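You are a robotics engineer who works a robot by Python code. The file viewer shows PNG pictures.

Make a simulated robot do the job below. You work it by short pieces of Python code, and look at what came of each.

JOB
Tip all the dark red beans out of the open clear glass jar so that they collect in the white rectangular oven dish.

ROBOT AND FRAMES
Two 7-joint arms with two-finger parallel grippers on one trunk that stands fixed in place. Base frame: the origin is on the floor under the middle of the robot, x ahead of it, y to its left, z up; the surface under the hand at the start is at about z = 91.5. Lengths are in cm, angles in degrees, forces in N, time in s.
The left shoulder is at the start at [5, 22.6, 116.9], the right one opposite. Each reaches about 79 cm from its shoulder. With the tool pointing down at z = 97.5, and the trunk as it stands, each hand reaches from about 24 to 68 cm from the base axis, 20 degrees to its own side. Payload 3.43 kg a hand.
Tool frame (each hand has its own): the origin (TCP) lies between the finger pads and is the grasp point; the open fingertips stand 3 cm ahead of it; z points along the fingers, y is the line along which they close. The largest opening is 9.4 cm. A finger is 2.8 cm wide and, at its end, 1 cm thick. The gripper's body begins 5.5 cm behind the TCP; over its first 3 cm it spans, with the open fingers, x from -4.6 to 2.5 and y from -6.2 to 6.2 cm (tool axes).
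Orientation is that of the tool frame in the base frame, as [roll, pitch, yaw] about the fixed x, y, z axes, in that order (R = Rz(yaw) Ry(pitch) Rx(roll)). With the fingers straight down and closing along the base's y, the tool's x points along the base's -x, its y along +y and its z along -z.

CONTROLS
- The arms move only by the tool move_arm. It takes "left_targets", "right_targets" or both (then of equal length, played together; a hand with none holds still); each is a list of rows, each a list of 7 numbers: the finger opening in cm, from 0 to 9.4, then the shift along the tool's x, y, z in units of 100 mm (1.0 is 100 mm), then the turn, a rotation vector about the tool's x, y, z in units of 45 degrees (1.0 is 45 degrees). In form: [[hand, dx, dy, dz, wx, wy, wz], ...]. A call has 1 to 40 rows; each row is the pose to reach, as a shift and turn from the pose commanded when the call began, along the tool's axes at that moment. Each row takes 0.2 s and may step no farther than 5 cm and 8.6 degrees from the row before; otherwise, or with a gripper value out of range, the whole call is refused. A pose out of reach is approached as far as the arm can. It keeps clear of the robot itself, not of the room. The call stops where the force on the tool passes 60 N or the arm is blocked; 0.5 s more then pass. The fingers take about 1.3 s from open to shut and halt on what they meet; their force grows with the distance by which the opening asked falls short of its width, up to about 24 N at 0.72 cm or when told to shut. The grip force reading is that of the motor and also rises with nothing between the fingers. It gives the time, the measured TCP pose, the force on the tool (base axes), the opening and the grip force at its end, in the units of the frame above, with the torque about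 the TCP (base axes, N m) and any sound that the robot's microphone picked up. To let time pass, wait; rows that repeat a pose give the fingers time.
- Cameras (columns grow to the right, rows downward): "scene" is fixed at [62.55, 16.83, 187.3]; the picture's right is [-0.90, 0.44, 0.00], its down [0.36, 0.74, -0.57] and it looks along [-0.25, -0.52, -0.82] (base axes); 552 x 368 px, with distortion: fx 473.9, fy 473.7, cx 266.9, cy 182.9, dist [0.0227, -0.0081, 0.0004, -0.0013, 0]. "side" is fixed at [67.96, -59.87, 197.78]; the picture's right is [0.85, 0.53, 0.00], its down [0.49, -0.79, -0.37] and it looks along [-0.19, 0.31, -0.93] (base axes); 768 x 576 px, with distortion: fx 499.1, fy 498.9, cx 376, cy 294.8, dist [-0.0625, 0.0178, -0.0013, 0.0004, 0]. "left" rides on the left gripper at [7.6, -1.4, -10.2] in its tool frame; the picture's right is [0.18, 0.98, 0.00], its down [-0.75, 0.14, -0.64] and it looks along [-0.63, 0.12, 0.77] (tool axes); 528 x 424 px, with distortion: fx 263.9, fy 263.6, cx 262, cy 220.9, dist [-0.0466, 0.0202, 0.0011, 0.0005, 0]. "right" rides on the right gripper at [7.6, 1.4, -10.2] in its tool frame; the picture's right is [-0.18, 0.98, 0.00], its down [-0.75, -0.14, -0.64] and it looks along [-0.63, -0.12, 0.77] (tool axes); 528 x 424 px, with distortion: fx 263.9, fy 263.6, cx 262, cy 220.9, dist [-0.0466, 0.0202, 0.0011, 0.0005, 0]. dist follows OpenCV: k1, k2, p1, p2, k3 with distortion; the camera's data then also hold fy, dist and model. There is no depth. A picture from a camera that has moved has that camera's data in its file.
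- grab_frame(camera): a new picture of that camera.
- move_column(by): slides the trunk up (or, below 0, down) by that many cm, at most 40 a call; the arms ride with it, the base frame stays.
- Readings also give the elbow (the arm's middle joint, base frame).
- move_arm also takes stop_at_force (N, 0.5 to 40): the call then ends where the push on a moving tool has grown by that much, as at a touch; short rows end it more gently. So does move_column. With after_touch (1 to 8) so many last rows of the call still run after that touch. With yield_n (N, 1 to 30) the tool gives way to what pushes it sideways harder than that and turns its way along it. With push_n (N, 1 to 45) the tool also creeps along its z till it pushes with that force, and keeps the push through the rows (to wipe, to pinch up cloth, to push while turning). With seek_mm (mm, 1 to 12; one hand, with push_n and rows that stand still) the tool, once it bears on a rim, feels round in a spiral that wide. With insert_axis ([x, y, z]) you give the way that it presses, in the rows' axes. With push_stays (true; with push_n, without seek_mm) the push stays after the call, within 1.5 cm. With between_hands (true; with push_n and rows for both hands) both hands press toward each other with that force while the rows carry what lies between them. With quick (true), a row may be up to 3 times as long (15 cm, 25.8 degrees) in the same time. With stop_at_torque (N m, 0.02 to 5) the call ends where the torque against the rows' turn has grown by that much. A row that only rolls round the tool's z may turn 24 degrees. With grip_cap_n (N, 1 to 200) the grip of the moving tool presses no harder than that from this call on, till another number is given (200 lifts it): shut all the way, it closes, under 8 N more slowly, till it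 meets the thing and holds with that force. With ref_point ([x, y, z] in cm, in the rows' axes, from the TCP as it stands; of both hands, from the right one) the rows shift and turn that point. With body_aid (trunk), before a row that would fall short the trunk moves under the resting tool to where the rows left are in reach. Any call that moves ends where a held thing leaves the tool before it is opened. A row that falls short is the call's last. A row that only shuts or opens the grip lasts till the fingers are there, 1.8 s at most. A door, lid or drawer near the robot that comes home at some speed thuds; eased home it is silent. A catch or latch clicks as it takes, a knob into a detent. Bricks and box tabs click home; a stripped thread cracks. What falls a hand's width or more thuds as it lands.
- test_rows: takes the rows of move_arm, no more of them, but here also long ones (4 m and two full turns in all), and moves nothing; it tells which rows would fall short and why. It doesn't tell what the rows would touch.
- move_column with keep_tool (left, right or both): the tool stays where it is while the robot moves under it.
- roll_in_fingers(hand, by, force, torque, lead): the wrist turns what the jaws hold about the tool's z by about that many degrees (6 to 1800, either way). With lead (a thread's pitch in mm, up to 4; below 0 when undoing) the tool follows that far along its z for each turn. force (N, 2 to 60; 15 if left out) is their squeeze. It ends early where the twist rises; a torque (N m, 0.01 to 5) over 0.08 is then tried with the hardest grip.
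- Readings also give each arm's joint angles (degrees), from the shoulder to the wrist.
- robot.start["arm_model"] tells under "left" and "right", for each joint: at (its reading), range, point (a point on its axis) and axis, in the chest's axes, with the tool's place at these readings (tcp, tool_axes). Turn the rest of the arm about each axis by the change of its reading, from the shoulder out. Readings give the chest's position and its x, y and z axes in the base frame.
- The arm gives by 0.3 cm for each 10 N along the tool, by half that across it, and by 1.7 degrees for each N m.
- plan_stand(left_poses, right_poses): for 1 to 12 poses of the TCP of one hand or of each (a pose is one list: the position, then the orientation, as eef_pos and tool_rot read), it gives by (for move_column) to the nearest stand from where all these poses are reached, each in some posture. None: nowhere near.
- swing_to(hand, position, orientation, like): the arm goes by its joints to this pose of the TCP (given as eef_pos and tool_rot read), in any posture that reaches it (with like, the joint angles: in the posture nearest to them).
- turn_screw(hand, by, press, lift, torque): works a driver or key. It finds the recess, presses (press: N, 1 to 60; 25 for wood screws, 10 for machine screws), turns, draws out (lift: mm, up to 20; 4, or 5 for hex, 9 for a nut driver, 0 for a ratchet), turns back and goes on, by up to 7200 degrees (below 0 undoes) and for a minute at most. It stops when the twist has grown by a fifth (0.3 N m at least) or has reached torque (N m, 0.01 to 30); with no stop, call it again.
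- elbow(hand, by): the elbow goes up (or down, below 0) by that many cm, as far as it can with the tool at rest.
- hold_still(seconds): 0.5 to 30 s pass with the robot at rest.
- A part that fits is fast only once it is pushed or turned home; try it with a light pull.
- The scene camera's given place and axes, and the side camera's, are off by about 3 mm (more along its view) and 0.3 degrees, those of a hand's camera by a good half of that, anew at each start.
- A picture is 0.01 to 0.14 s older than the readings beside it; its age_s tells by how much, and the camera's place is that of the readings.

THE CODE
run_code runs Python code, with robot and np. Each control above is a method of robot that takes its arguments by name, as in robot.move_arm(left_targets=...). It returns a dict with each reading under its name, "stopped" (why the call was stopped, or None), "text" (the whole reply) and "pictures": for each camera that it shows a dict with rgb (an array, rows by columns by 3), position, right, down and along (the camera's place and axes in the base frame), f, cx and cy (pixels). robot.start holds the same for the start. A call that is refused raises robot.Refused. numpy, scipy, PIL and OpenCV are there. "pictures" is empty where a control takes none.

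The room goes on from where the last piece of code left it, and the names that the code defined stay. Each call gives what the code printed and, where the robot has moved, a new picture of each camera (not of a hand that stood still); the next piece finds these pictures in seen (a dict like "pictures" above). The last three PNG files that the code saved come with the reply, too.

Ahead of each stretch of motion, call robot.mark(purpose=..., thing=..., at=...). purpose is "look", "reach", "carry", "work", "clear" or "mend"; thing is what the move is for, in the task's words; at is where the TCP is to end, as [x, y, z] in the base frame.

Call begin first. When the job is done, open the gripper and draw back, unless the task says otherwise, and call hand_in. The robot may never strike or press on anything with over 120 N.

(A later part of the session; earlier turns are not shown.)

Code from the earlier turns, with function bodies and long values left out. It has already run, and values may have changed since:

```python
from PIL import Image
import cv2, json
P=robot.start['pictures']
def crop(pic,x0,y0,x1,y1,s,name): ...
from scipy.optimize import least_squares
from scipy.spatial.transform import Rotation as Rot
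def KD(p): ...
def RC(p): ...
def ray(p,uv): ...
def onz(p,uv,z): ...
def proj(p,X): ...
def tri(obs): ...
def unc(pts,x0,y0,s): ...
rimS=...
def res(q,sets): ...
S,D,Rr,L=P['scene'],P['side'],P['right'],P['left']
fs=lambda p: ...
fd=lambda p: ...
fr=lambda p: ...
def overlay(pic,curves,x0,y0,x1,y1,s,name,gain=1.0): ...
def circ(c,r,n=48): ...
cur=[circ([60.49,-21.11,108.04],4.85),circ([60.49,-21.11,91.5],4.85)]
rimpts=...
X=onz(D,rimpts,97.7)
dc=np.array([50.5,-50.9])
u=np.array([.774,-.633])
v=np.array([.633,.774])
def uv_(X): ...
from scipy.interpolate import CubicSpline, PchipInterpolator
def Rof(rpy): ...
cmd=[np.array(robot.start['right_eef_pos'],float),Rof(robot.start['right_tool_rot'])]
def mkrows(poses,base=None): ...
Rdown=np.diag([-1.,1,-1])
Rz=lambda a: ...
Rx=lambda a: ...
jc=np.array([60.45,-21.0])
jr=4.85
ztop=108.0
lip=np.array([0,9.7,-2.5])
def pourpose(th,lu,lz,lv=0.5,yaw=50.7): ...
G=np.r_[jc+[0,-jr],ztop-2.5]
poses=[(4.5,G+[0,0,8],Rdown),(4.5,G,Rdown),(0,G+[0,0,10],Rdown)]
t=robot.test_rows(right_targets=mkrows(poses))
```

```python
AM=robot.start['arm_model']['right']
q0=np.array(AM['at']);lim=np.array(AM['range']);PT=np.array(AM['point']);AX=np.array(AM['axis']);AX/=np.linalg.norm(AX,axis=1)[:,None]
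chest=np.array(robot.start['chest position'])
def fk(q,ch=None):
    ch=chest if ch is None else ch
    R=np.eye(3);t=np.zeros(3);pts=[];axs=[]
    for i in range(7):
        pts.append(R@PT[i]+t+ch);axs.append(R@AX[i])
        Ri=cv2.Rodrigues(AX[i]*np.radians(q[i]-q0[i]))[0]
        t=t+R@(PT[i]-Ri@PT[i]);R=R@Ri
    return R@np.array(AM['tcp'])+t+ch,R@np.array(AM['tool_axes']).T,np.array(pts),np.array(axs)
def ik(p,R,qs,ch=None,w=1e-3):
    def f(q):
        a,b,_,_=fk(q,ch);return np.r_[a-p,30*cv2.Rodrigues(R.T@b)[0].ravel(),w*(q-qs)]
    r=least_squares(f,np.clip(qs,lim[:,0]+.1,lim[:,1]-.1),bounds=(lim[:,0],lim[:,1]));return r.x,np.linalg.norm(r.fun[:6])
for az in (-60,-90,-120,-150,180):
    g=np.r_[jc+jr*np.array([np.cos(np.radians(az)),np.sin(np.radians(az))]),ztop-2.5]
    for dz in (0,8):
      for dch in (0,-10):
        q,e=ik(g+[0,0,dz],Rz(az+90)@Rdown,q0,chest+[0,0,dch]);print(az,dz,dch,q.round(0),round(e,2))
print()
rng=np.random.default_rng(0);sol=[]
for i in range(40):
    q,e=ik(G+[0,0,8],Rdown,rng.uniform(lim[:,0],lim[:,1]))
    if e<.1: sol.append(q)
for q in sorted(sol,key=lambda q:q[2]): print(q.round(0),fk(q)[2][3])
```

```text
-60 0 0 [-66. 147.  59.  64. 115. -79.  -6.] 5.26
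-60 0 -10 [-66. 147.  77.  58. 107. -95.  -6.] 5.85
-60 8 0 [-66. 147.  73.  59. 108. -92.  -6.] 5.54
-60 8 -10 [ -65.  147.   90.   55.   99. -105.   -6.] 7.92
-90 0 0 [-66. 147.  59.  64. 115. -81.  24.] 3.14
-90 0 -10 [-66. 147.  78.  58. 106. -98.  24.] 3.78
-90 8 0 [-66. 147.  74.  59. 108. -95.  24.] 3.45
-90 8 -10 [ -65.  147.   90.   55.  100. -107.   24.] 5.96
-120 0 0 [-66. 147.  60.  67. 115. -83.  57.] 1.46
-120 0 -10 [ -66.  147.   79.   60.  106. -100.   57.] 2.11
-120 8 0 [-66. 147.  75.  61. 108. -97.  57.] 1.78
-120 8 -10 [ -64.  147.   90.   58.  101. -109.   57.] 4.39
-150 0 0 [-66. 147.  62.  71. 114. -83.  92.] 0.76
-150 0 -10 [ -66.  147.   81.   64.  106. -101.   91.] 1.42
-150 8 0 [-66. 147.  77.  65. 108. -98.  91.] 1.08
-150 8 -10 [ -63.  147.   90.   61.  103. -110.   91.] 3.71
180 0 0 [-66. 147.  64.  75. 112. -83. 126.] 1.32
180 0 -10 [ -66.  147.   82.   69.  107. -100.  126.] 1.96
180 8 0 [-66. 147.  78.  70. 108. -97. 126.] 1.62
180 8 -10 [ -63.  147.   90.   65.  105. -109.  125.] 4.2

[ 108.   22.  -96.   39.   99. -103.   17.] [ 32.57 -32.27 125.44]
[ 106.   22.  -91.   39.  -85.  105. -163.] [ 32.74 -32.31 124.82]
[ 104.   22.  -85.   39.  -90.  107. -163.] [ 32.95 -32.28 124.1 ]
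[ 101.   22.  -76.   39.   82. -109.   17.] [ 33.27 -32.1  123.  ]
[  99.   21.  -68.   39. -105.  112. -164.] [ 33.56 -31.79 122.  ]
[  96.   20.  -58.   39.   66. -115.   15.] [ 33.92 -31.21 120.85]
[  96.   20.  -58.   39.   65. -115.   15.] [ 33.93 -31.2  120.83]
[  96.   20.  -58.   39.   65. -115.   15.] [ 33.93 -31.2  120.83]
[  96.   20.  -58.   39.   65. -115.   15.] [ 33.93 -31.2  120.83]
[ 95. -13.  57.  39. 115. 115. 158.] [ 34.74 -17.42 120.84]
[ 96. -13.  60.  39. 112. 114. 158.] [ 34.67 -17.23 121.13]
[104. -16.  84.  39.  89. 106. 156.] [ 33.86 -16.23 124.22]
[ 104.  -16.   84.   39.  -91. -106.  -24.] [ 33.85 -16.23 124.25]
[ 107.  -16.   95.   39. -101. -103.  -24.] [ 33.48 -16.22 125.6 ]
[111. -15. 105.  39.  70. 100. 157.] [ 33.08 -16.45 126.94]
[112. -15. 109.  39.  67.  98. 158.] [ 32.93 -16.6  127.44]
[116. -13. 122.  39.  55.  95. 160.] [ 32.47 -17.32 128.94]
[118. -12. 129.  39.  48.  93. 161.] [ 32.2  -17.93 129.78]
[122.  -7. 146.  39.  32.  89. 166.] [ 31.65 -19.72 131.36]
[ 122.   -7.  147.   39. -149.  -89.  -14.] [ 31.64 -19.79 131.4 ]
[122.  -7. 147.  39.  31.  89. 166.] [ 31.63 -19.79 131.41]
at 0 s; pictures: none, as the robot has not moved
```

```python
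for seed in ([108,22,-96,39,99,-103,17],[118,18,-125,39,125,-95,17]):
    q1,e=ik(G+[0,0,8],Rdown,np.array(seed,float));print(q1.round(0),e)
    for s in np.linspace(0,1,11):
        p,R,pts,_=fk(q0+(q1-q0)*s);print(round(s,1),p,R[:,2],'elbow',pts[3],'wrist',pts[5],uv_(p)[0,:2])
    q=q1
    for g,p,R in poses[1:]:
        q,e=ik(p,R,q,w=0.01);print(q.round(0),round(e,2),fk(q)[2][3],fk(q)[3][5])
print(robot.plan_stand(right_poses=[list(p)+list(Rot.from_matrix(R).as_euler('xyz',degrees=True)) for g,p,R in poses]))
```

```text
[ 108.   22.  -96.   39.  100. -103.   17.] 2.4044416721795703e-06
0.0 [ 36.64 -46.12 129.12] [ 0. -0. -1.] elbow [  9.04 -44.23 137.97] wrist [ 36.63 -46.12 148.12] [-13.75  -5.07]
0.1 [ 33.   -54.03 125.93] [ 0.09  0.14 -0.99] elbow [  5.38 -48.14 133.49] wrist [ 31.24 -56.76 144.65] [-11.56 -13.5 ]
0.2 [ 30.92 -58.97 119.9 ] [ 0.16  0.29 -0.94] elbow [  3.75 -50.97 127.88] wrist [ 27.96 -64.48 137.85] [-10.05 -18.64]
0.3 [ 31.36 -60.56 112.64] [ 0.18  0.43 -0.89] elbow [  4.42 -52.6  122.05] wrist [ 27.94 -68.7  129.46] [ -8.7  -19.59]
0.4 [ 34.32 -58.94 105.88] [ 0.16  0.55 -0.82] elbow [  7.28 -52.95 116.93] wrist [ 31.35 -69.3  121.53] [ -7.43 -16.46]
0.5 [ 39.1  -54.72 101.  ] [ 0.09  0.62 -0.78] elbow [ 11.87 -52.03 113.33] wrist [ 37.4  -66.51 115.8 ] [ -6.4  -10.17]
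0.6 [ 44.64 -48.81  98.7 ] [-0.    0.64 -0.77] elbow [ 17.44 -49.89 111.81] wrist [ 44.71 -60.92 113.34] [-5.86 -2.09]
0.7 [ 49.97 -42.23  99.06] [-0.09  0.58 -0.81] elbow [ 23.09 -46.67 112.58] wrist [ 51.74 -53.3  114.41] [-5.89  6.37]
0.8 [ 54.53 -35.89 101.81] [-0.14  0.45 -0.88] elbow [ 27.95 -42.53 115.47] wrist [ 57.18 -44.45 118.56] [-6.38 14.17]
0.9 [ 58.06 -30.37 106.66] [-0.11  0.25 -0.96] elbow [ 31.27 -37.65 120.  ] wrist [ 60.2  -35.12 124.93] [-7.14 20.68]
1.0 [ 60.45 -25.85 113.5 ] [ 0. -0. -1.] elbow [ 32.57 -32.27 125.46] wrist [ 60.44 -25.86 132.5 ] [-8.16 25.69]
[101.  27. -97.  49.  98. -95.  21.] 0.01 [ 32.49 -34.71 121.82] [ 0.37 -0.93 -0.  ]
[ 109.   20.  -96.   35.  100. -105.   15.] 0.02 [ 32.62 -31.22 126.38] [ 0.26 -0.97  0.  ]
[ 118.   58. -102.   60.   78.  -84.  -51.] 0.02 [ 20.67 -47.42 124.95] [-0.08 -0.95  0.31]
[ 113.   74. -104.   93.   44.  -67.  -24.] 0.03 [ 14.53 -51.28 120.51] [ 0.09 -0.61  0.79]
[  99.   80. -113.  109.   -9.  -69.   16.] 0.03 [ 12.25 -52.15 117.23] [0.17 0.21 0.96]
[  94.   79. -116.  111.  -28.  -80.   26.] 0.01 [ 12.6  -52.06 116.56] [0.09 0.48 0.87]
[  93.   79. -118.  112.  -43.  -88.   28.] 0.0 [ 12.69 -52.04 116.41] [-0.05  0.64  0.77]
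[  93.   79. -118.  112.  -56.  -97.   27.] 0.0 [ 12.74 -52.02 116.36] [-0.19  0.75  0.63]
[ 117.   19. -125.   39.  125.  -95.   13.] 0.0003259400718972079
0.0 [ 36.64 -46.12 129.12] [ 0. -0. -1.] elbow [  9.04 -44.23 137.97] wrist [ 36.63 -46.12 148.12] [-13.75  -5.07]
0.1 [ 32.84 -54.12 125.06] [ 0.09  0.19 -0.98] elbow [  5.15 -48.29 133.27] wrist [ 31.08 -57.67 143.64] [-11.63 -13.67]
0.2 [ 30.95 -58.6  118.08] [ 0.16  0.37 -0.92] elbow [  3.53 -51.16 127.35] wrist [ 27.89 -65.62 135.47] [-10.26 -18.33]
0.3 [ 31.87 -59.2  110.11] [ 0.18  0.53 -0.83] elbow [  4.48 -52.72 121.3 ] wrist [ 28.39 -69.32 125.81] [ -9.17 -18.22]
0.4 [ 35.36 -56.3  103.13] [ 0.15  0.66 -0.74] elbow [  7.79 -52.9  116.19] wrist [ 32.56 -68.82 117.14] [ -8.3  -13.76]
0.5 [ 40.39 -50.84  98.48] [ 0.06  0.73 -0.68] elbow [ 12.86 -51.72 112.93] wrist [ 39.23 -64.75 111.37] [-7.87 -6.35]
0.6 [ 45.71 -44.12  96.64] [-0.05  0.74 -0.67] elbow [ 18.74 -49.31 112.07] wrist [ 46.73 -58.11 109.45] [-8.    2.22]
0.7 [ 50.52 -37.48  97.39] [-0.16  0.66 -0.73] elbow [ 24.4  -45.82 113.72] wrist [ 53.46 -50.05 111.33] [-8.48 10.4 ]
0.8 [ 54.56 -31.99 100.41] [-0.2   0.51 -0.84] elbow [ 28.87 -41.45 117.57] wrist [ 58.31 -41.59 116.37] [-8.83 17.2 ]
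0.9 [ 57.91 -28.16 105.65] [-0.15  0.28 -0.95] elbow [ 31.42 -36.44 122.94] wrist [ 60.72 -33.43 123.69] [-8.66 22.3 ]
1.0 [ 60.45 -25.85 113.5 ] [ 0.  0. -1.] elbow [ 31.66 -31.02 128.97] wrist [ 60.44 -25.86 132.5 ] [-8.16 25.69]
[ 112.   23. -126.   49.  123.  -84.   17.] 0.01 [ 31.96 -33.05 126.44] [ 0.3  -0.95 -0.  ]
[ 117.   17. -125.   35.  125.  -98.   12.] 0.02 [ 31.72 -30.13 129.4 ] [ 0.2  -0.98  0.  ]
[ 135.   53. -134.   60.   96.  -74.  -51.] 0.02 [ 19.66 -46.14 129.46] [-0.07 -0.95  0.32]
[ 136.   70. -134.   93.   49.  -61.  -18.] 0.03 [ 14.08 -50.68 124.37] [ 0.17 -0.54  0.82]
[ 121.   76. -140.  109.   -7.  -70.   22.] 0.03 [ 13.05 -51.79 120.01] [0.24 0.29 0.93]
[ 116.   75. -142.  111.  -25.  -83.   31.] 0.01 [ 13.87 -51.6  119.43] [0.16 0.54 0.82]
[ 115.   74. -143.  112.  -38.  -93.   33.] 0.0 [ 14.11 -51.53 119.35] [0.02 0.69 0.73]
[ 115.   74. -144.  112.  -51. -102.   32.] 0.0 [ 14.28 -51.47 119.41] [-0.13  0.79  0.6 ]
{'stopped': None, 'text': 'by: None', 'by': None, 'pictures': {}}
at 0 s; pictures: scene, side
```

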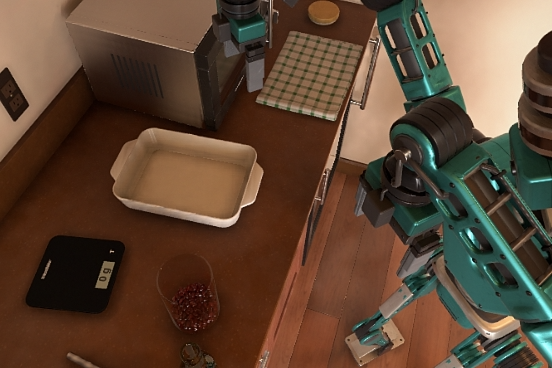

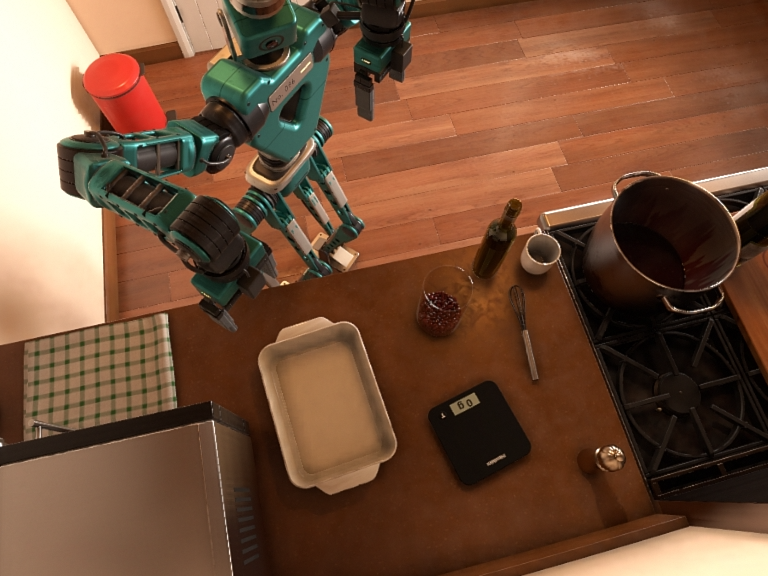

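```python
def pl(p,R): return [float(x) for x in p]+[float(x) for x in Rot.from_matrix(R).as_euler('xyz',degrees=True)]
import time
for g,p,R in poses:
    t0=time.time();print(p,robot.plan_stand(right_poses=[pl(p,R)])['text'],round(time.time()-t0,1))
Ry=lambda a:Rot.from_euler('y',a,degrees=True).as_matrix()
for ph in (15,20,25,30):
    R=Ry(-ph)@Rdown
    print(ph,R[:,2],robot.test_rows(right_targets=mkrows([(4.5,G+[0,0,8],R),(4.5,G,R),(4.5,G+[0,0,8],R)]))['text'])
```

```text
[ 60.45 -25.85 113.5 ] by: None 0.1
[ 60.45 -25.85 105.5 ] by: 0.0 0.1
[ 60.45 -25.85 115.5 ] by: None 0.1
[ 55.96 -54.73 117.68] by: 0.0 0.1
[ 55.47 -54.32 115.15] by: 0.0 0.1
[ 52.75 -52.1  109.7 ] by: 0.0 0.1
[ 50.74 -50.45 110.52] by: 0.0 0.1
[ 48.74 -48.81 114.15] by: 0.0 0.1
[ 46.1  -46.66 117.63] by: 0.0 0.1
15 [ 0.26  0.   -0.97] every row is in reach
20 [ 0.34  0.   -0.94] every row is in reach
25 [ 0.42  0.   -0.91] every row is in reach
30 [ 0.5   0.   -0.87] every row is in reach
at 0 s; pictures: scene, side
```

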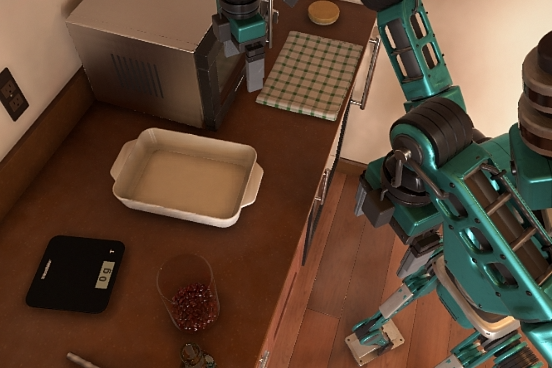

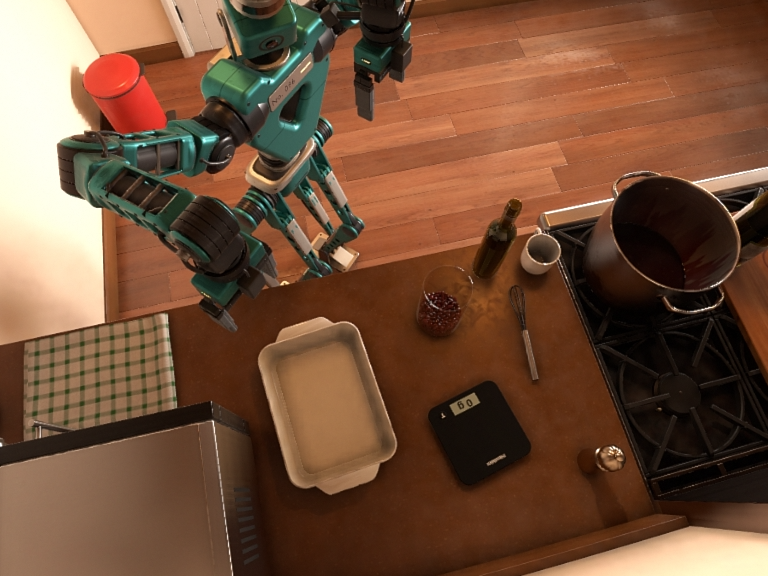

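```python
def grasp(az,ph,depth=2.5):
    g=np.r_[jc+jr*np.array([np.cos(np.radians(az)),np.sin(np.radians(az))]),ztop-depth]
    return g,Rz(az+90)@Ry(-ph)@Rdown
for az in (-80,-90,-100,-110,-120,-135,-150,-165):
    for ph in (0,4,8,12):
        g,R=grasp(az,ph)
        print(az,ph,robot.test_rows(right_targets=mkrows([(4.5,g-8*R[:,2],R),(4.5,g,R),(4.5,g+[-1,-1,4],R)]))['text'][:135])
```

```text
-80 0 right hand would fall short: row 1, 2, 3 (row 1: joint 1, 2 at its end (1 is at the shoulder); short by 6.8 cm and 2.0 degrees; another
-80 4 right hand would fall short: row 1, 2, 3 (row 1: joint 1, 2 at its end (1 is at the shoulder); short by 4.4 cm and 1.0 degrees; another
-80 8 right hand would fall short: row 1, 2, 3 (row 1: joint 1, 2 at its end (1 is at the shoulder); short by 1.9 cm and 1.0 degrees; another
-80 12 right hand would fall short: row 2 (row 2: joint 1, 2 at its end (1 is at the shoulder); short by 2.0 cm and 0.0 degrees; another postu
-90 0 right hand would fall short: row 1, 2, 3 (row 1: joint 1, 2 at its end (1 is at the shoulder); short by 5.8 cm and 0.0 degrees; another
-90 4 right hand would fall short: row 1, 2, 3 (row 1: joint 1, 2 at its end (1 is at the shoulder); short by 3.5 cm and 0.0 degrees; another
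-90 8 right hand would fall short: row 1, 2 (row 1: joint 1, 2 at its end (1 is at the shoulder); short by 1.0 cm and 0.0 degrees; another po
-90 12 every row is in reach
-100 0 right hand would fall short: row 1, 2, 3 (row 1: joint 1, 2 at its end (1 is at the shoulder); short by 4.8 cm and 1.0 degrees; another
-100 4 right hand would fall short: row 1, 2, 3 (row 1: joint 1, 2 at its end (1 is at the shoulder); short by 2.5 cm and 1.0 degrees; another
-100 8 right hand would fall short: row 1, 2 (row 1: joint 1, 2 at its end (1 is at the shoulder); short by 0.4 cm and 0.0 degrees; another po
-100 12 every row is in reach
-110 0 right hand would fall short: row 1, 2, 3 (row 1: joint 1, 2 at its end (1 is at the shoulder); short by 3.7 cm and 2.0 degrees; another
-110 4 right hand would fall short: row 1, 2 (row 1: joint 1, 2 at its end (1 is at the shoulder); short by 2.0 cm and 1.0 degrees; another po
-110 8 right hand would fall short: row 2 (row 2: joint 1, 2 at its end (1 is at the shoulder); short by 1.0 cm and 0.0 degrees; another postu
-110 12 every row is in reach
-120 0 right hand would fall short: row 1, 2, 3 (row 1: joint 1, 2 at its end (1 is at the shoulder); short by 3.1 cm and 3.0 degrees; another
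-120 4 right hand would fall short: row 1, 2 (row 1: joint 1, 2 at its end (1 is at the shoulder); short by 1.6 cm and 1.0 degrees; another po
-120 8 every row is in reach
-120 12 every row is in reach
-135 0 right hand would fall short: row 1, 2 (row 1: joint 1, 2 at its end (1 is at the shoulder); short by 2.3 cm and 3.0 degrees; another po
-135 4 right hand would fall short: row 1, 2 (row 1: joint 1, 2 at its end (1 is at the shoulder); short by 1.3 cm and 2.0 degrees; another po
-135 8 right hand would fall short: row 1, 2 (row 1: joint 1, 2 at its end (1 is at the shoulder); short by 0.7 cm and 1.0 degrees; another po
-135 12 every row is in reach
-150 0 right hand would fall short: row 1, 2 (row 1: joint 1, 2 at its end (1 is at the shoulder); short by 1.9 cm and 3.0 degrees; another po
-150 4 right hand would fall short: row 1, 2 (row 1: joint 1, 2 at its end (1 is at the shoulder); short by 1.8 cm and 3.0 degrees; another po
-150 8 right hand would fall short: row 1, 2 (row 1: joint 1, 2 at its end (1 is at the shoulder); short by 1.7 cm and 3.0 degrees; another po
-150 12 right hand would fall short: row 1, 2 (row 1: joint 1, 2 at its end (1 is at the shoulder); short by 1.8 cm and 3.0 degrees; another po
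-165 0 right hand would fall short: row 1, 2 (row 1: joint 1, 2 at its end (1 is at the shoulder); short by 2.0 cm and 4.0 degrees; another po
-165 4 right hand would fall short: row 1, 2 (row 1: joint 1, 2 at its end (1 is at the shoulder); short by 2.5 cm and 5.0 degrees; another po
-165 8 right hand would fall short: row 1, 2, 3 (row 1: joint 1, 2 at its end (1 is at the shoulder); short by 3.0 cm and 6.0 degrees; another
-165 12 right hand would fall short: row 1, 2, 3 (row 1: joint 1, 2 at its end (1 is at the shoulder); short by 3.7 cm and 8.0 degrees; another
at 0 s; pictures: scene, side
```

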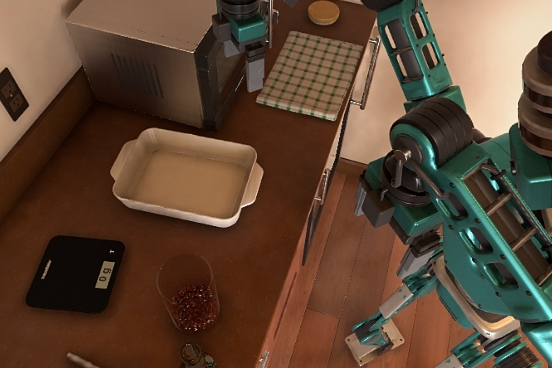

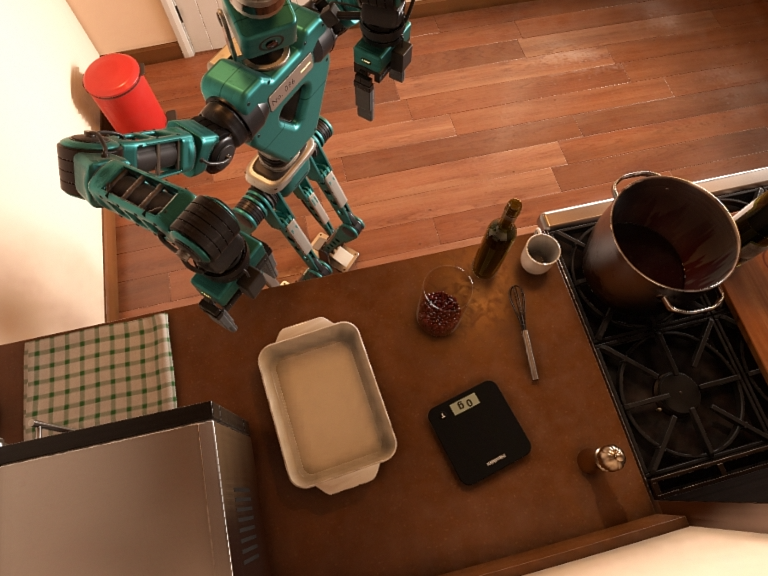

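```python
AZ,PH=-114,12
g,Rg=grasp(AZ,PH)
ss=lambda s:s*s*(3-2*s)
def bez(P_,s):
    P_=[np.array(x,float) for x in P_]
    while len(P_)>1: P_=[a+(b-a)*s for a,b in zip(P_,P_[1:])]
    return P_[0]
def rint(Ra,Rb,s): return Ra@Rot.from_rotvec(Rot.from_matrix(Ra.T@Rb).as_rotvec()*s).as_matrix()
def steps(ps):
    pp=[(0,cmd[0],cmd[1])]+ps
    return max(np.linalg.norm(b[1]-a[1]) for a,b in zip(pp,pp[1:])),max(np.degrees(Rot.from_matrix(a[2].T@b[2]).magnitude()) for a,b in zip(pp,pp[1:]))
def go(ps,**k):
    global last
    last=robot.move_arm(right_targets=mkrows(ps),**k)
    if last['stopped']: cmd[:]=[np.array(last['right_eef_pos']),Rof(last['right_tool_rot'])]
    else: cmd[:]=[np.array(ps[-1][1]),ps[-1][2]]
    print('\n'.join(l for l in last['text'].split('\n') if not l.startswith('left')));print('cmd',np.array(pl(*cmd)))
    return last
Rrel=Rdown.T@Ry(-PH)@Rdown
def pourpose(th,lu,lz,lv=1.0,yaw=50.7):
    RJ=Rz(yaw)@Rdown@Rx(th); Lp=np.r_[dc+lu*u+lv*v,lz]; return Lp-RJ@lip,RJ@Rrel
pre=g-8.5*Rg[:,2]
N=14
ps=[(9.4+(4.4-9.4)*min(1,i/10),bez([cmd[0],pre-10*Rg[:,2]+[-2,-3,0],pre],ss(i/N)),rint(cmd[1],Rg,ss(min(1,i/12)))) for i in range(1,N+1)]
rest=[(4.4,g,Rg),(0,g+[-1,-1,5],Rg)]+[(0,*pourpose(*a)) for a in [(45,-3,112,6,35),(70,-1,106),(90,0,100),(105,0,100.5),(120,0,104.5),(135,-1,109),(90,0,103),(45,-3,112,6,35)]]+[(0,g+[-1,-1,5],Rg),(0,g,Rg)]
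t=robot.test_rows(right_targets=mkrows(ps+rest))['text'];print(t,steps(ps))
if t.startswith('every'):
    robot.mark(purpose='reach',thing='open clear glass jar',at=[float(x) for x in g])
    go(ps)
```

```text
every row is in reach (np.float64(3.9349418218643977), np.float64(3.317026106053288))
t: 3.2
right_eef_pos: [56.89, -24.73, 113.87]
right_tool_rot: [-180.0, 11.9, 155.9]
right_force: [-0.6, -0.6, 1.3]
right_moment: [0.01, 0.02, -0.01]
right_gripper_width: 4.38
right_grip_force: 0.1
right_joint angles: [-58.1, 146.7, 65.0, 71.6, 106.7, -86.3, 57.3]
right_elbow: [27.79, -37.82, 130.34]
right joints allow a turn about the tool's z of: [110.0, -230.0]
trunk travel left (down, up): [-19.6, 7.0]
chest position: [-0.01, -0.02, 116.98]
chest axes: [[1.0, 0.0, -0.0001], [0.0, 1.0, 0.0], [0.0001, 0.0, 1.0]]
cmd [ 56.86 -24.71 113.81 180.    12.   156.  ]
at 3 s; pictures: scene, right, side
```

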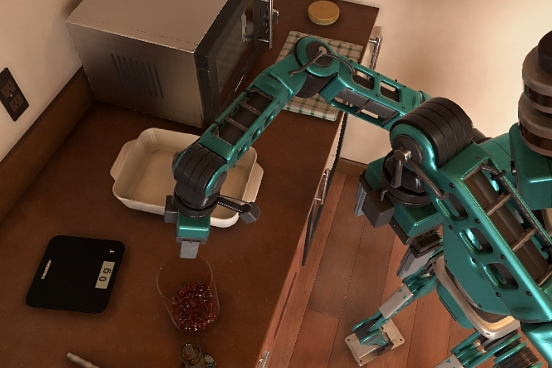

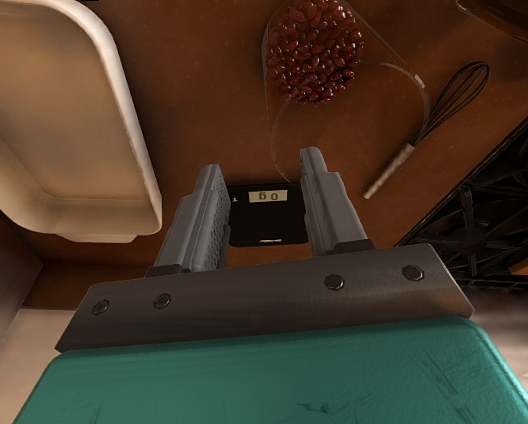

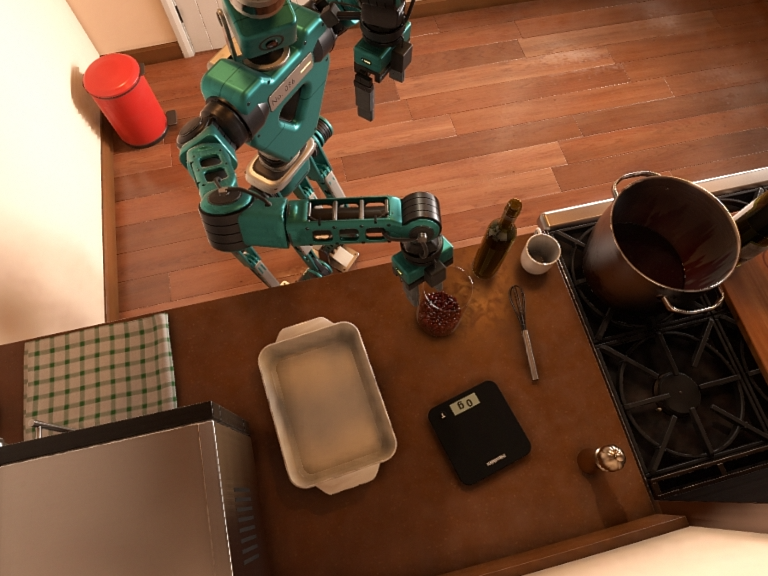

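```python
def avg(cam,n=6):
    fr_=[robot.grab_frame(camera=cam)['pictures'][cam] for _ in range(n)]
    p=dict(fr_[0]);p['rgb']=np.mean([f['rgb'] for f in fr_],0).round().astype(np.uint8);return p
H1=avg('right')
cur=[circ([*jc,108.0],4.85),circ([*jc,91.5],4.85)]
tips=np.array([[x,y,3] for x in(-1.4,0,1.4) for y in (-2.19,2.19,-3.19,3.19)])@Rof(last['right_tool_rot']).T+last['right_eef_pos']
overlay(H1,cur+[tips],190,0,450,230,4,'a.png',1.6)
overlay(H1,[],250,0,450,200,6,'b.png',1.6)
S1=avg('scene');D1=avg('side')
overlay(S1,cur+[tips],130,200,250,348,7,'c.png',1.6)
```

```text
at 3 s; pictures: a.png, b.png, c.png
```

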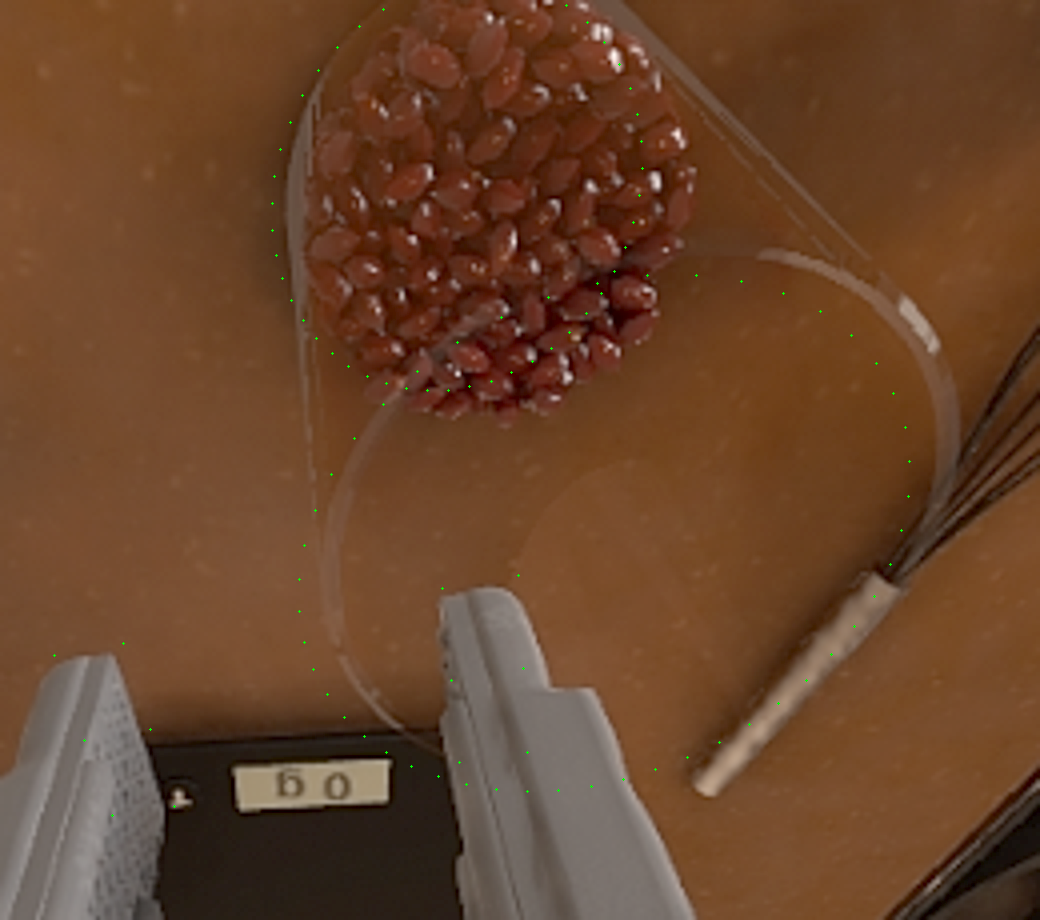

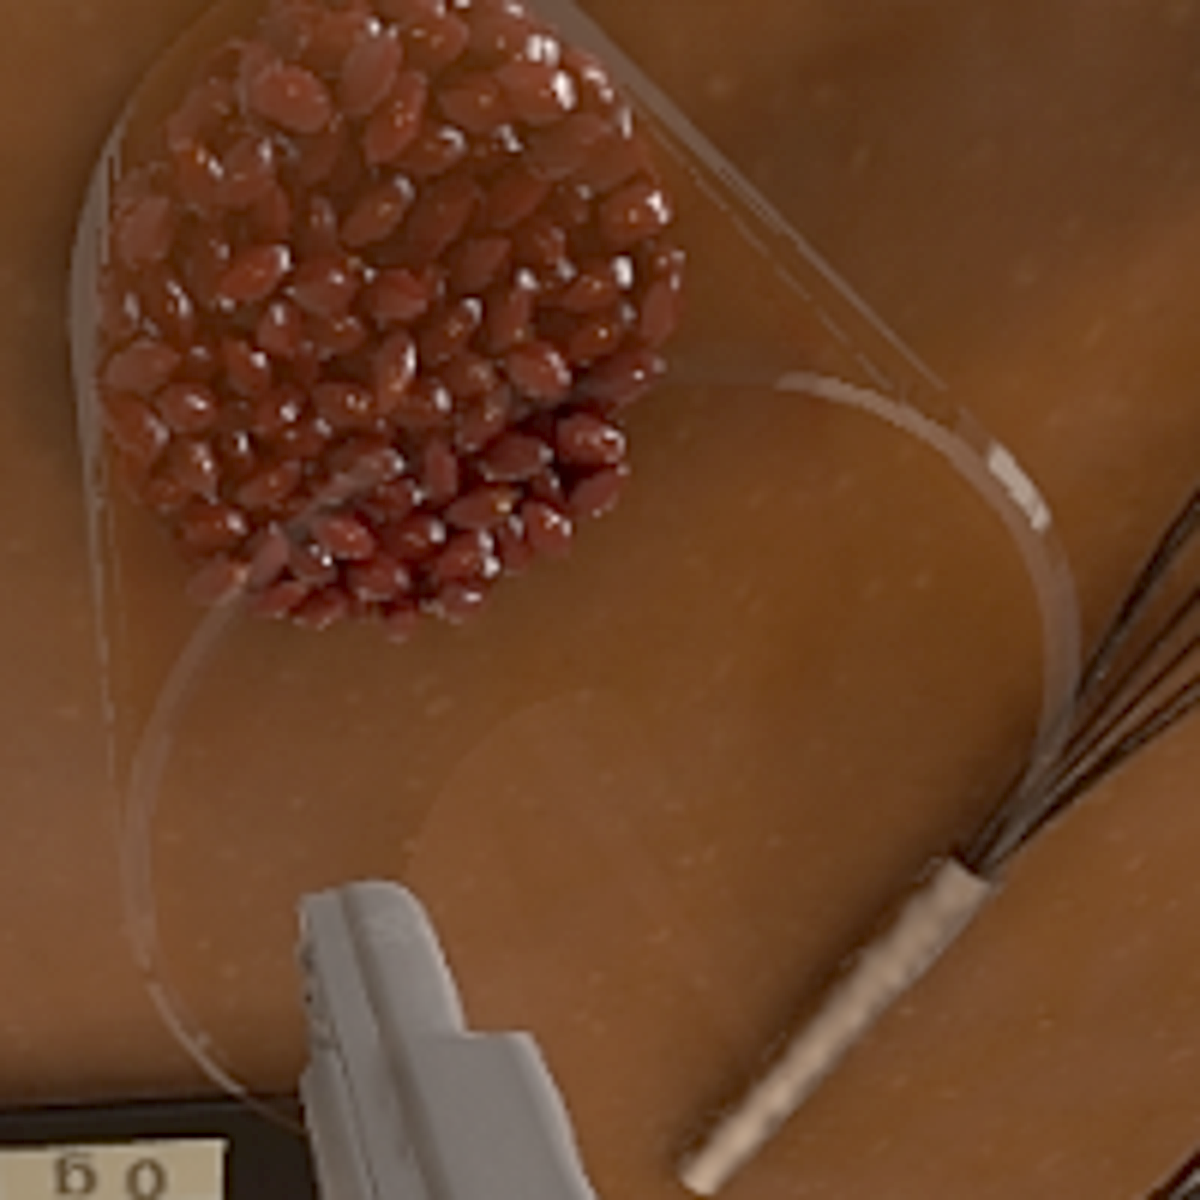

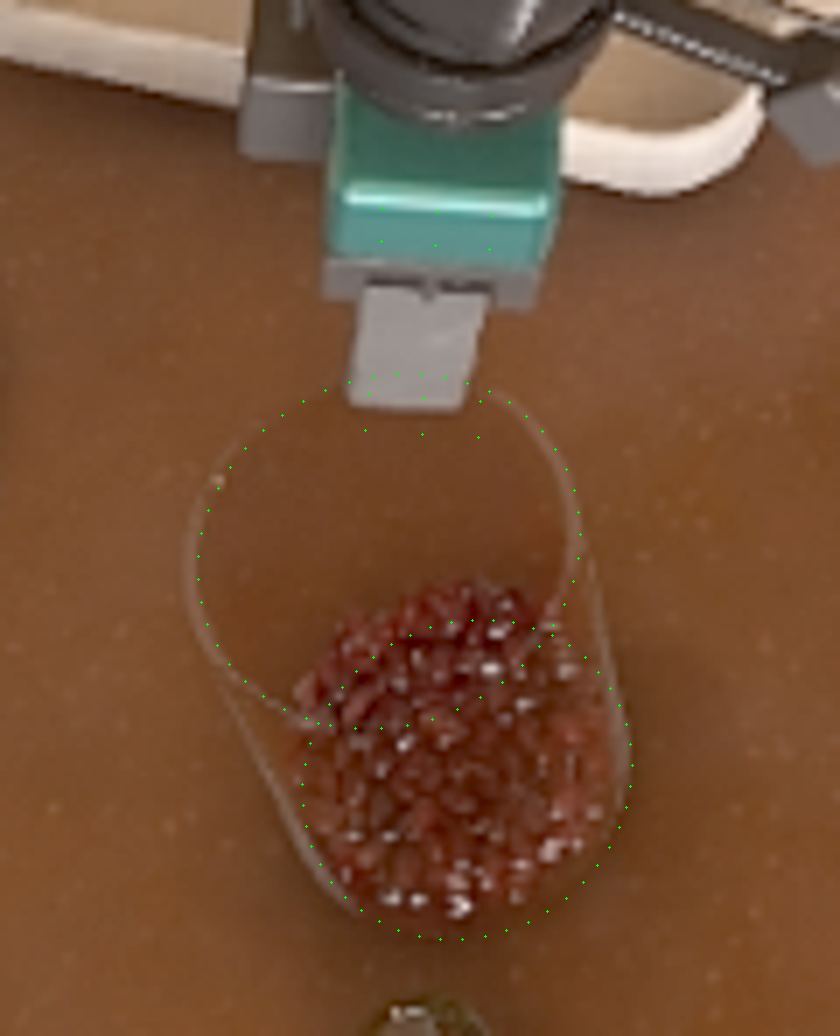

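```python
rimH=unc([(240,1093),(195,1048),(150,975),(134,880),(145,780),(180,680),(235,590),(310,512),(365,470),(680,362),(790,365),(880,390),(960,437),(1020,505),(1055,580),(1063,660),(1050,740)],250,0,6)
for z in (107,107.5,108,108.5):
    rr=least_squares(lambda q:res([q[0],q[1],z,q[2]],[(H1,rimH)]),[60,-21,4.8]);print(z,rr.x,rr.fun.std())
    rr=least_squares(lambda q:res([q[0],q[1],z,q[2]],[(S,rimS+[1.4,3.0])]),[60,-21,4.8]);print('  scene corr',rr.x)
# silhouette tangent lines
def tdist(p,uv,c):
    d=ray(p,uv)[:,:2];d/=np.linalg.norm(d,axis=1)[:,None];w=np.array(c)-p['position'][:2];return np.abs(d[:,0]*w[1]-d[:,1]*w[0])
sil=unc([(72,380),(86,520),(103,700),(600,22),(770,205),(945,385)],250,0,6)
silR=unc([(345,160),(440,245),(540,340)],380,130,7)
for r_ in (4.9,5.0,5.1):
    rr=least_squares(lambda c:tdist(H1,sil,c)-r_,[60,-21]);print(r_,rr.x,rr.fun,tdist(Rr,silR,rr.x))
overlay(D1,cur+[tips],385,225,495,345,8,'c.png',1.6)
```

```text
107 [ 61.13 -20.46   5.16] 0.028129217539801556
  scene corr [ 60.54 -20.9    4.92]
107.5 [ 60.72 -20.43   4.99] 0.02720996206464421
  scene corr [ 60.56 -20.67   4.89]
108 [ 60.32 -20.41   4.82] 0.026290706589487515
  scene corr [ 60.57 -20.44   4.86]
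108.5 [ 59.91 -20.38   4.66] 0.025371451114331135
  scene corr [ 60.58 -20.2    4.83]
4.9 [ 60.16 -20.36] [ 0.01 -0.   -0.01  0.04 -0.02 -0.02] [5.02 5.03 4.96]
5.0 [ 60.4  -20.37] [ 0.01 -0.   -0.01  0.04 -0.02 -0.02] [5.19 5.21 5.14]
5.1 [ 60.63 -20.39] [ 0.01 -0.   -0.01  0.04 -0.03 -0.02] [5.37 5.38 5.31]
at 3 s; pictures: c.png
```

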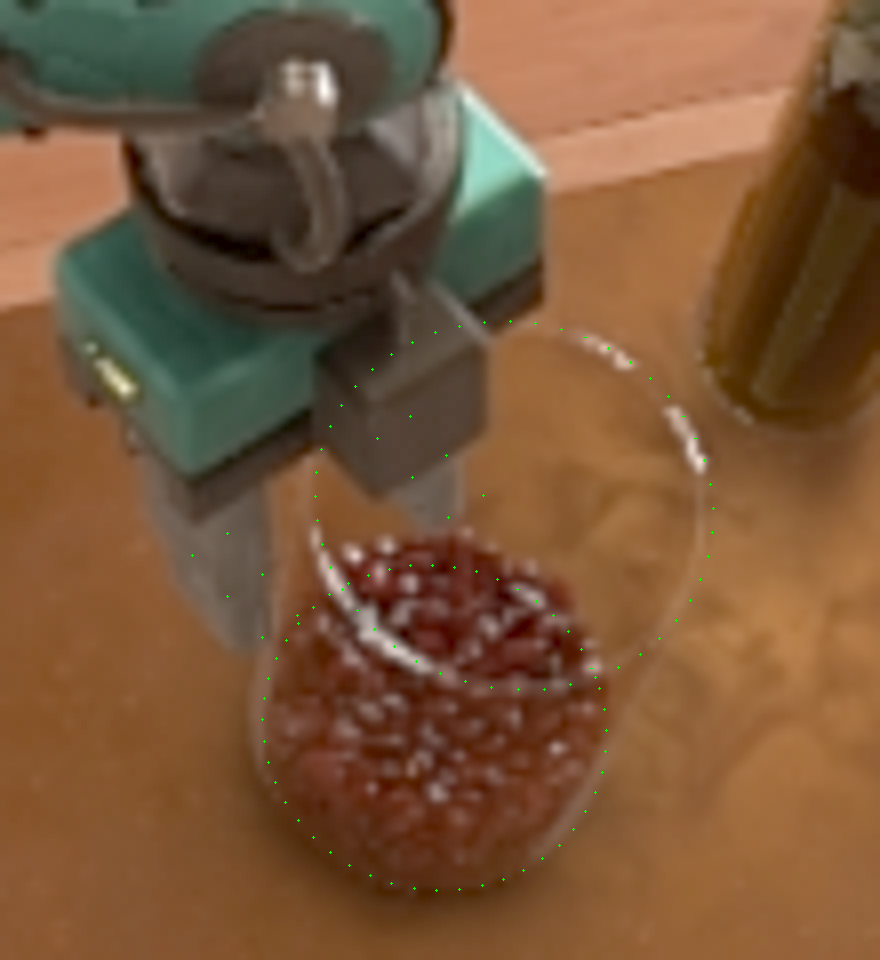

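```python
jc=np.array([60.4,-20.42]);ztop=107.9;jr=4.68
g,Rg=grasp(AZ,PH,2.6)
for ex in (0,0.5,1.0):
    print(ex,robot.test_rows(right_targets=mkrows([(4.4,g+[ex,ex*.4,0],Rg),(0,g+[ex,ex*.4,2],Rg)]))['text'])
print(g,ik(g,Rg,np.array(last['right_joint angles'])))
N=8
ps=[(4.4-1.4*i/N,bez([cmd[0],g-4*Rg[:,2],g],ss(i/N)),Rg) for i in range(1,N+1)]
t=robot.test_rows(right_targets=mkrows(ps))['text']
if t.startswith('every'):
    robot.mark(purpose='reach',thing='open clear glass jar',at=[float(x) for x in g])
    go(ps)
    if not last['stopped'] and np.linalg.norm(np.array(last['right_eef_pos'])-g)<0.35 and np.linalg.norm(last['right_force'])<4:
        go([(0,g,Rg)]*2)
```

```text
0 every row is in reach
0.5 right hand would fall short: row 1, 2 (row 1: joint 1, 2 at its end (1 is at the shoulder); short by 1.1 cm and 0.0 degrees; another posture of the arm reaches the last pose; with body_aid the robot looks for a place from which the rows are in reach)
1.0 right hand would fall short: row 1, 2 (row 1: joint 1, 2 at its end (1 is at the shoulder); short by 2.3 cm and 0.0 degrees; another posture of the arm reaches the last pose; with body_aid the robot looks for a place from which the rows are in reach)
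[ 58.5 -24.7 105.3] (array([-65.77, 146.94,  61.39,  73.19, 103.32, -76.21,  59.37]), np.float64(4.026563160095251e-05))
t: 5.3
right_eef_pos: [58.51, -24.72, 105.54]
right_tool_rot: [-179.9, 11.9, 156.0]
right_force: [0.5, 0.6, 1.0]
right_moment: [0.0, 0.0, 0.02]
right_gripper_width: 2.95
right_grip_force: 0.0
right_joint angles: [-65.6, 147.2, 61.3, 72.6, 103.7, -76.6, 58.9]
right_elbow: [29.24, -37.68, 127.08]
right joints allow a turn about the tool's z of: [110.0, -230.0]
trunk travel left (down, up): [-19.6, 7.0]
chest position: [-0.02, -0.02, 116.98]
chest axes: [[1.0, 0.0, 0.0], [0.0, 1.0, 0.0], [0.0, 0.0, 1.0]]
cmd [ 58.5 -24.7 105.3 180.   12.  156. ]
t: 6.2
right_eef_pos: [58.6, -24.54, 105.52]
right_tool_rot: [180.0, 11.8, 155.9]
right_force: [0.7, 2.7, -1.2]
right_mean force: [0.52, 0.87, 0.09]
right_moment: [0.04, 0.01, 0.01]
right_gripper_width: 0.99
right_grip_force: 24.1
right_joint angles: [-65.7, 147.2, 61.4, 72.5, 103.8, -76.6, 59.0]
right_elbow: [29.31, -37.43, 126.92]
right joints allow a turn about the tool's z of: [110.0, -230.0]
trunk travel left (down, up): [-19.6, 7.0]
chest position: [-0.01, -0.0, 116.98]
chest axes: [[1.0, 0.0, -0.0001], [0.0, 1.0, -0.0002], [0.0001, 0.0002, 1.0]]
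cmd [ 58.5 -24.7 105.3 180.   12.  156. ]
at 6 s; pictures: scene, right, side
```

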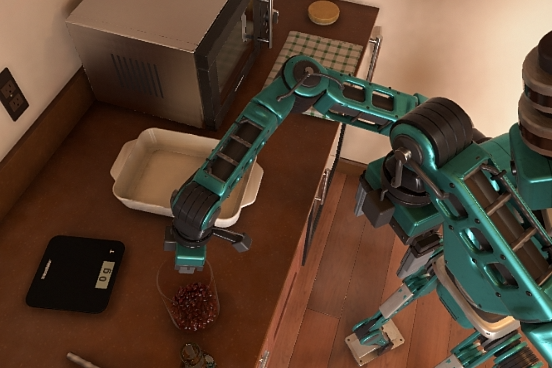

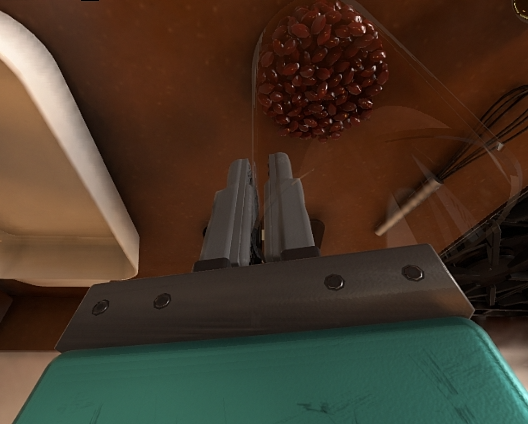

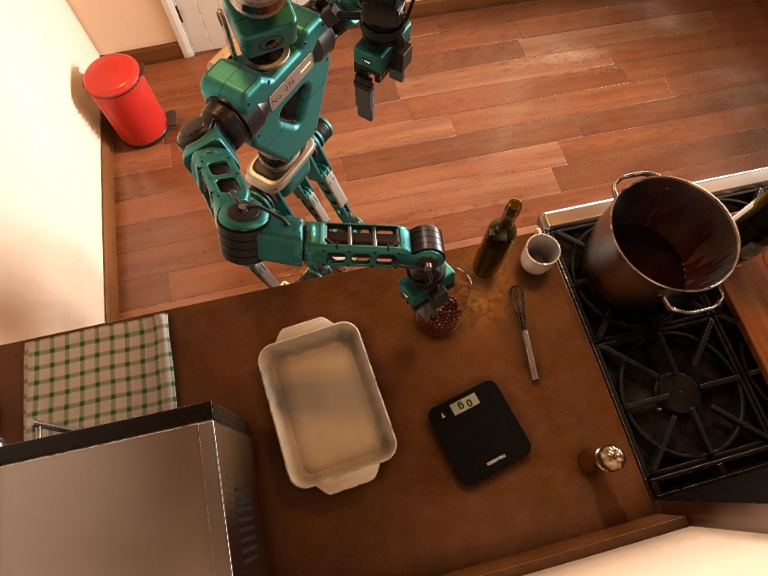

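```python
H2=avg('right');g_meas=np.array(last['right_eef_pos']);Rg_meas=Rof(last['right_tool_rot']);qg=np.array(last['right_joint angles'])
RJ0=Rz(AZ+90)@Rdown
rimJ=RJ0.T@(np.r_[jc,ztop]-g_meas);print(rimJ)
lip=np.array([0,9.5,-2.4])
jarJ=np.vstack([circ([0,4.5,z],5.0,36) for z in np.linspace(-2.4,14.0,12)])
def box(x,y,z,n=6): return np.array(np.meshgrid(np.linspace(*x,n),np.linspace(*y,n),np.linspace(*z,n))).reshape(3,-1).T
bodyT=np.vstack([box((-2.6,2.6),(-5.8,5.8),(-12,-5.5)),box((-4.8,-2.5),(-1.8,1.8),(-12,-7)),box((2,10.5),(-1.5,4),(-14,-8.5))]+[circ([0,0,z],4.0,24) for z in (-12,-13.5,-15)])
def seg(a,b,n=40): return np.linspace(a,b,n)
rimUV=np.vstack([seg([-15,-11],[15,-11],61),seg([-15,11.4],[15,11.4],61),seg([-15,-11],[-15,11.4],45),seg([15,-11],[15,11.4],45),seg([-17.6,-5],[-17.6,5]),seg([-16.3,-6],[-16.3,6]),seg([17.4,-5],[17.4,5])])
W=lambda uv,z:np.c_[dc+np.outer(uv[:,0],u)+np.outer(uv[:,1],v),np.full(len(uv),z)]
dishP=W(rimUV,97.7)
mwP=np.vstack([W(np.vstack([seg([-2.5,-16.5],[30,-20]),seg([-2.5,-16.5],[-6,-50])]),z) for z in np.linspace(92,118,27)])
from scipy.spatial import cKDTree
Td,Tm=cKDTree(dishP),cKDTree(mwP)
def clear(p,R,q):
    J=jarJ@(R@Rrel.T).T+p;B=bodyT@R.T+p
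    _,_,pts,axs=fk(q);a=axs[5];e1=axs[4];e2=np.cross(a,e1);F=np.c_[e1,e2,a]
    Wr=np.vstack([circ([0,0,z],4.0,24) for z in (-4.2,-2,0,2,4.2)]+[circ([0,0,z],1.,6) for z in (-5.8,5.8)]+[box((-28,-4),(-3.8,3.8),(-4.2,4.2),8)])@F.T+pts[5]
    return np.array([Td.query(J)[0].min(),J[:,2].min()-91.5,Td.query(B)[0].min(),Td.query(Wr)[0].min(),Wr[:,2].min()-91.5,Tm.query(np.vstack([J,B,Wr]))[0].min(),np.linalg.norm(J[:,:2]-[63.9,-4.5],axis=1).min()-3])
def st2pose(s):
    return np.r_[dc+s[0]*u+s[1]*v,s[2]],Rz(s[3])@Rdown@Rx(s[4])@Rrel
def pst(th,lu,lz,lv=0.8,yaw=50.7): return np.r_[uv_(pourpose(th,lu,lz,lv,yaw)[0])[0],yaw,th]
s0=np.r_[uv_(g)[0],AZ+90,0];print(s0)
KT=[0,1.2,2.4,3.4,4.6,5.8,7.0,8.6,10.2,11.8,13.2]
KS=[s0,s0+[-0.5,-1.5,5,2,0],[-7,17,115,4,16],[0,7.5,116,33,40],pst(65,1,106.5),pst(80,2,102.3),pst(90,2,99.7),pst(100,2,99.3),pst(110,2,101.5),pst(120,1.5,104.8),pst(128,1,107.5)]
path=PchipInterpolator(KT,np.array(KS,float))
q=qg
print('jar-dish jar-counter body-dish wrist-dish wrist-counter microwave bottle')
for t_ in np.arange(0,13.3,.6):
    s=path(t_);p,R=st2pose(s);q,e=ik(p,R,q,w=.01);print(round(t_,1),s.round(1),q.round(0),round(e,2),clear(p,R,q).round(1))
ts=list(np.arange(.6,13.3,.7))
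print(robot.test_rows(right_targets=mkrows([(0,*st2pose(path(t_))) for t_ in ts+ts[::-1]+[0]]))['text'])
overlay(H2,[circ([*jc,ztop],4.85),circ([*jc,91.5],5)],200,0,528,300,3,'a.png',1.6)
```

```text
[ 0.03  4.5  -2.38]
[-10.4   25.34 105.3  -24.     0.  ]
jar-dish jar-counter body-dish wrist-dish wrist-counter microwave bottle
0.0 [-10.4  25.3 105.3 -24.    0. ] [-66. 147.  61.  73. 103. -76.  59.] 0.0 [13.3 -0.2 14.5 24.  27.7 20.9  8.5]
0.6 [-10.8  24.9 107.8 -23.5   0. ] [-63. 146.  62.  74. 104. -79.  59.] 0.0 [12.9  2.3 16.5 26.  30.3 21.3  8.7]
1.2 [-10.9  23.8 110.3 -22.    0. ] [-60. 145.  63.  75. 105. -82.  56.] 0.0 [11.7  4.8 18.4 27.8 32.7 21.3  9.6]
1.8 [ -9.6  21.2 113.  -12.3   5.4] [-57. 143.  63.  74. 104. -86.  43.] 0.0 [ 7.8  6.7 21.  29.3 34.7 21.3 12.4]
2.4 [ -7.  17. 115.   4.  16.] [-53. 139.  60.  76.  98. -88.  23.] 0.01 [ 3.4  7.4 21.9 29.7 35.  21.  17.5]
3.0 [ -3.   11.2 115.8  22.3  30. ] [-48. 130.  56.  85.  84. -82.   3.] 0.01 [ 1.3  7.4 19.4 28.3 33.8 19.6 25.3]
3.6 [  1.4   6.  115.9  37.1  44.5] [-45. 117.  52.  92.  69. -71. -13.] 0.01 [ 3.9  7.8 18.5 25.2 30.6 12.2 32.9]
4.2 [  5.9   1.9 114.9  47.9  57.7] [-45. 107.  50.  92.  55. -53. -24.] 0.01 [ 2.9  7.9 17.2 21.1 26.5  6.2 39.4]
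4.8 [  7.1   0.8 113.7  50.7  68. ] [-49. 102.  49.  95.  38. -44. -17.] 0.01 [ 2.1  8.1 14.6 17.6 23.5  4.2 41.4]
5.4 [  6.5   0.8 112.2  50.7  75.7] [-54.  99.  49.  99.  19. -43.  -3.] 0.02 [ 1.8  8.  12.1 13.5 19.4  4.4 41.4]
6.0 [  5.8   0.8 110.8  50.7  81.9] [-58.  98.  48. 102.   3. -45.   9.] 0.01 [ 2.   7.9 10.  10.  16.1  4.7 41.3]
6.6 [  4.9   0.8 109.6  50.7  87. ] [-62.  98.  47. 103. -10. -48.  19.] 0.01 [ 1.8  7.9  8.2  7.1 13.3  4.9 41.1]
7.2 [  4.2   0.8 109.2  50.7  91.4] [-65.  98.  47. 104. -18. -52.  25.] 0.01 [ 2.3  8.1  7.2  5.4 11.6  5.  40.9]
7.8 [  3.5   0.8 109.1  50.7  95.2] [-66.  98.  45. 105. -25. -55.  29.] 0.0 [ 3.   7.9  6.4  4.1 10.3  5.1 40.7]
8.4 [  2.9   0.8 109.1  50.7  98.8] [-66.  99.  43. 105. -30. -59.  32.] 0.0 [ 3.6  7.8  5.6  2.9  9.   5.2 40.6]
9.0 [  2.3   0.8 109.3  50.7 102.5] [-66.  99.  41. 106. -34. -63.  35.] 0.0 [ 4.6  8.   5.1  1.8  8.   5.2 40.4]
9.6 [  1.7   0.8 110.2  50.7 106.2] [-66.  99.  40. 106. -38. -65.  36.] 0.0 [ 6.2  8.9  5.3  1.5  7.7  5.3 40.3]
10.2 [  1.    0.8 111.2  50.7 110. ] [-66.  99.  40. 107. -41. -68.  36.] 0.0 [ 8.  10.   5.7  1.4  7.6  5.4 40.1]
10.8 [  0.2   0.8 112.3  50.7 113.8] [-66.  99.  40. 108. -45. -71.  36.] 0.0 [ 9.4 11.2  6.   1.4  7.6  5.4 39.9]
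11.4 [ -0.6   0.8 113.5  50.7 117.6] [-66.  98.  40. 108. -48. -73.  36.] 0.0 [10.4 12.5  6.2  1.5  7.6  5.5 39.6]
12.0 [ -1.4   0.8 114.6  50.7 121.2] [-66.  98.  40. 109. -51. -75.  35.] 0.0 [11.3 13.7  6.5  1.6  7.7  5.7 39.4]
12.6 [ -2.2   0.8 115.5  50.7 124.7] [-66.  98.  40. 109. -54. -77.  35.] 0.0 [12.1 14.9  6.8  1.6  7.8  5.8 39.2]
13.2 [ -3.    0.8 116.5  50.7 128. ] [-66.  98.  40. 110. -57. -79.  35.] 0.0 [13.  16.   7.1  1.7  7.8  6.  39. ]
every row is in reach
at 6 s; pictures: scene, side, a.png
```

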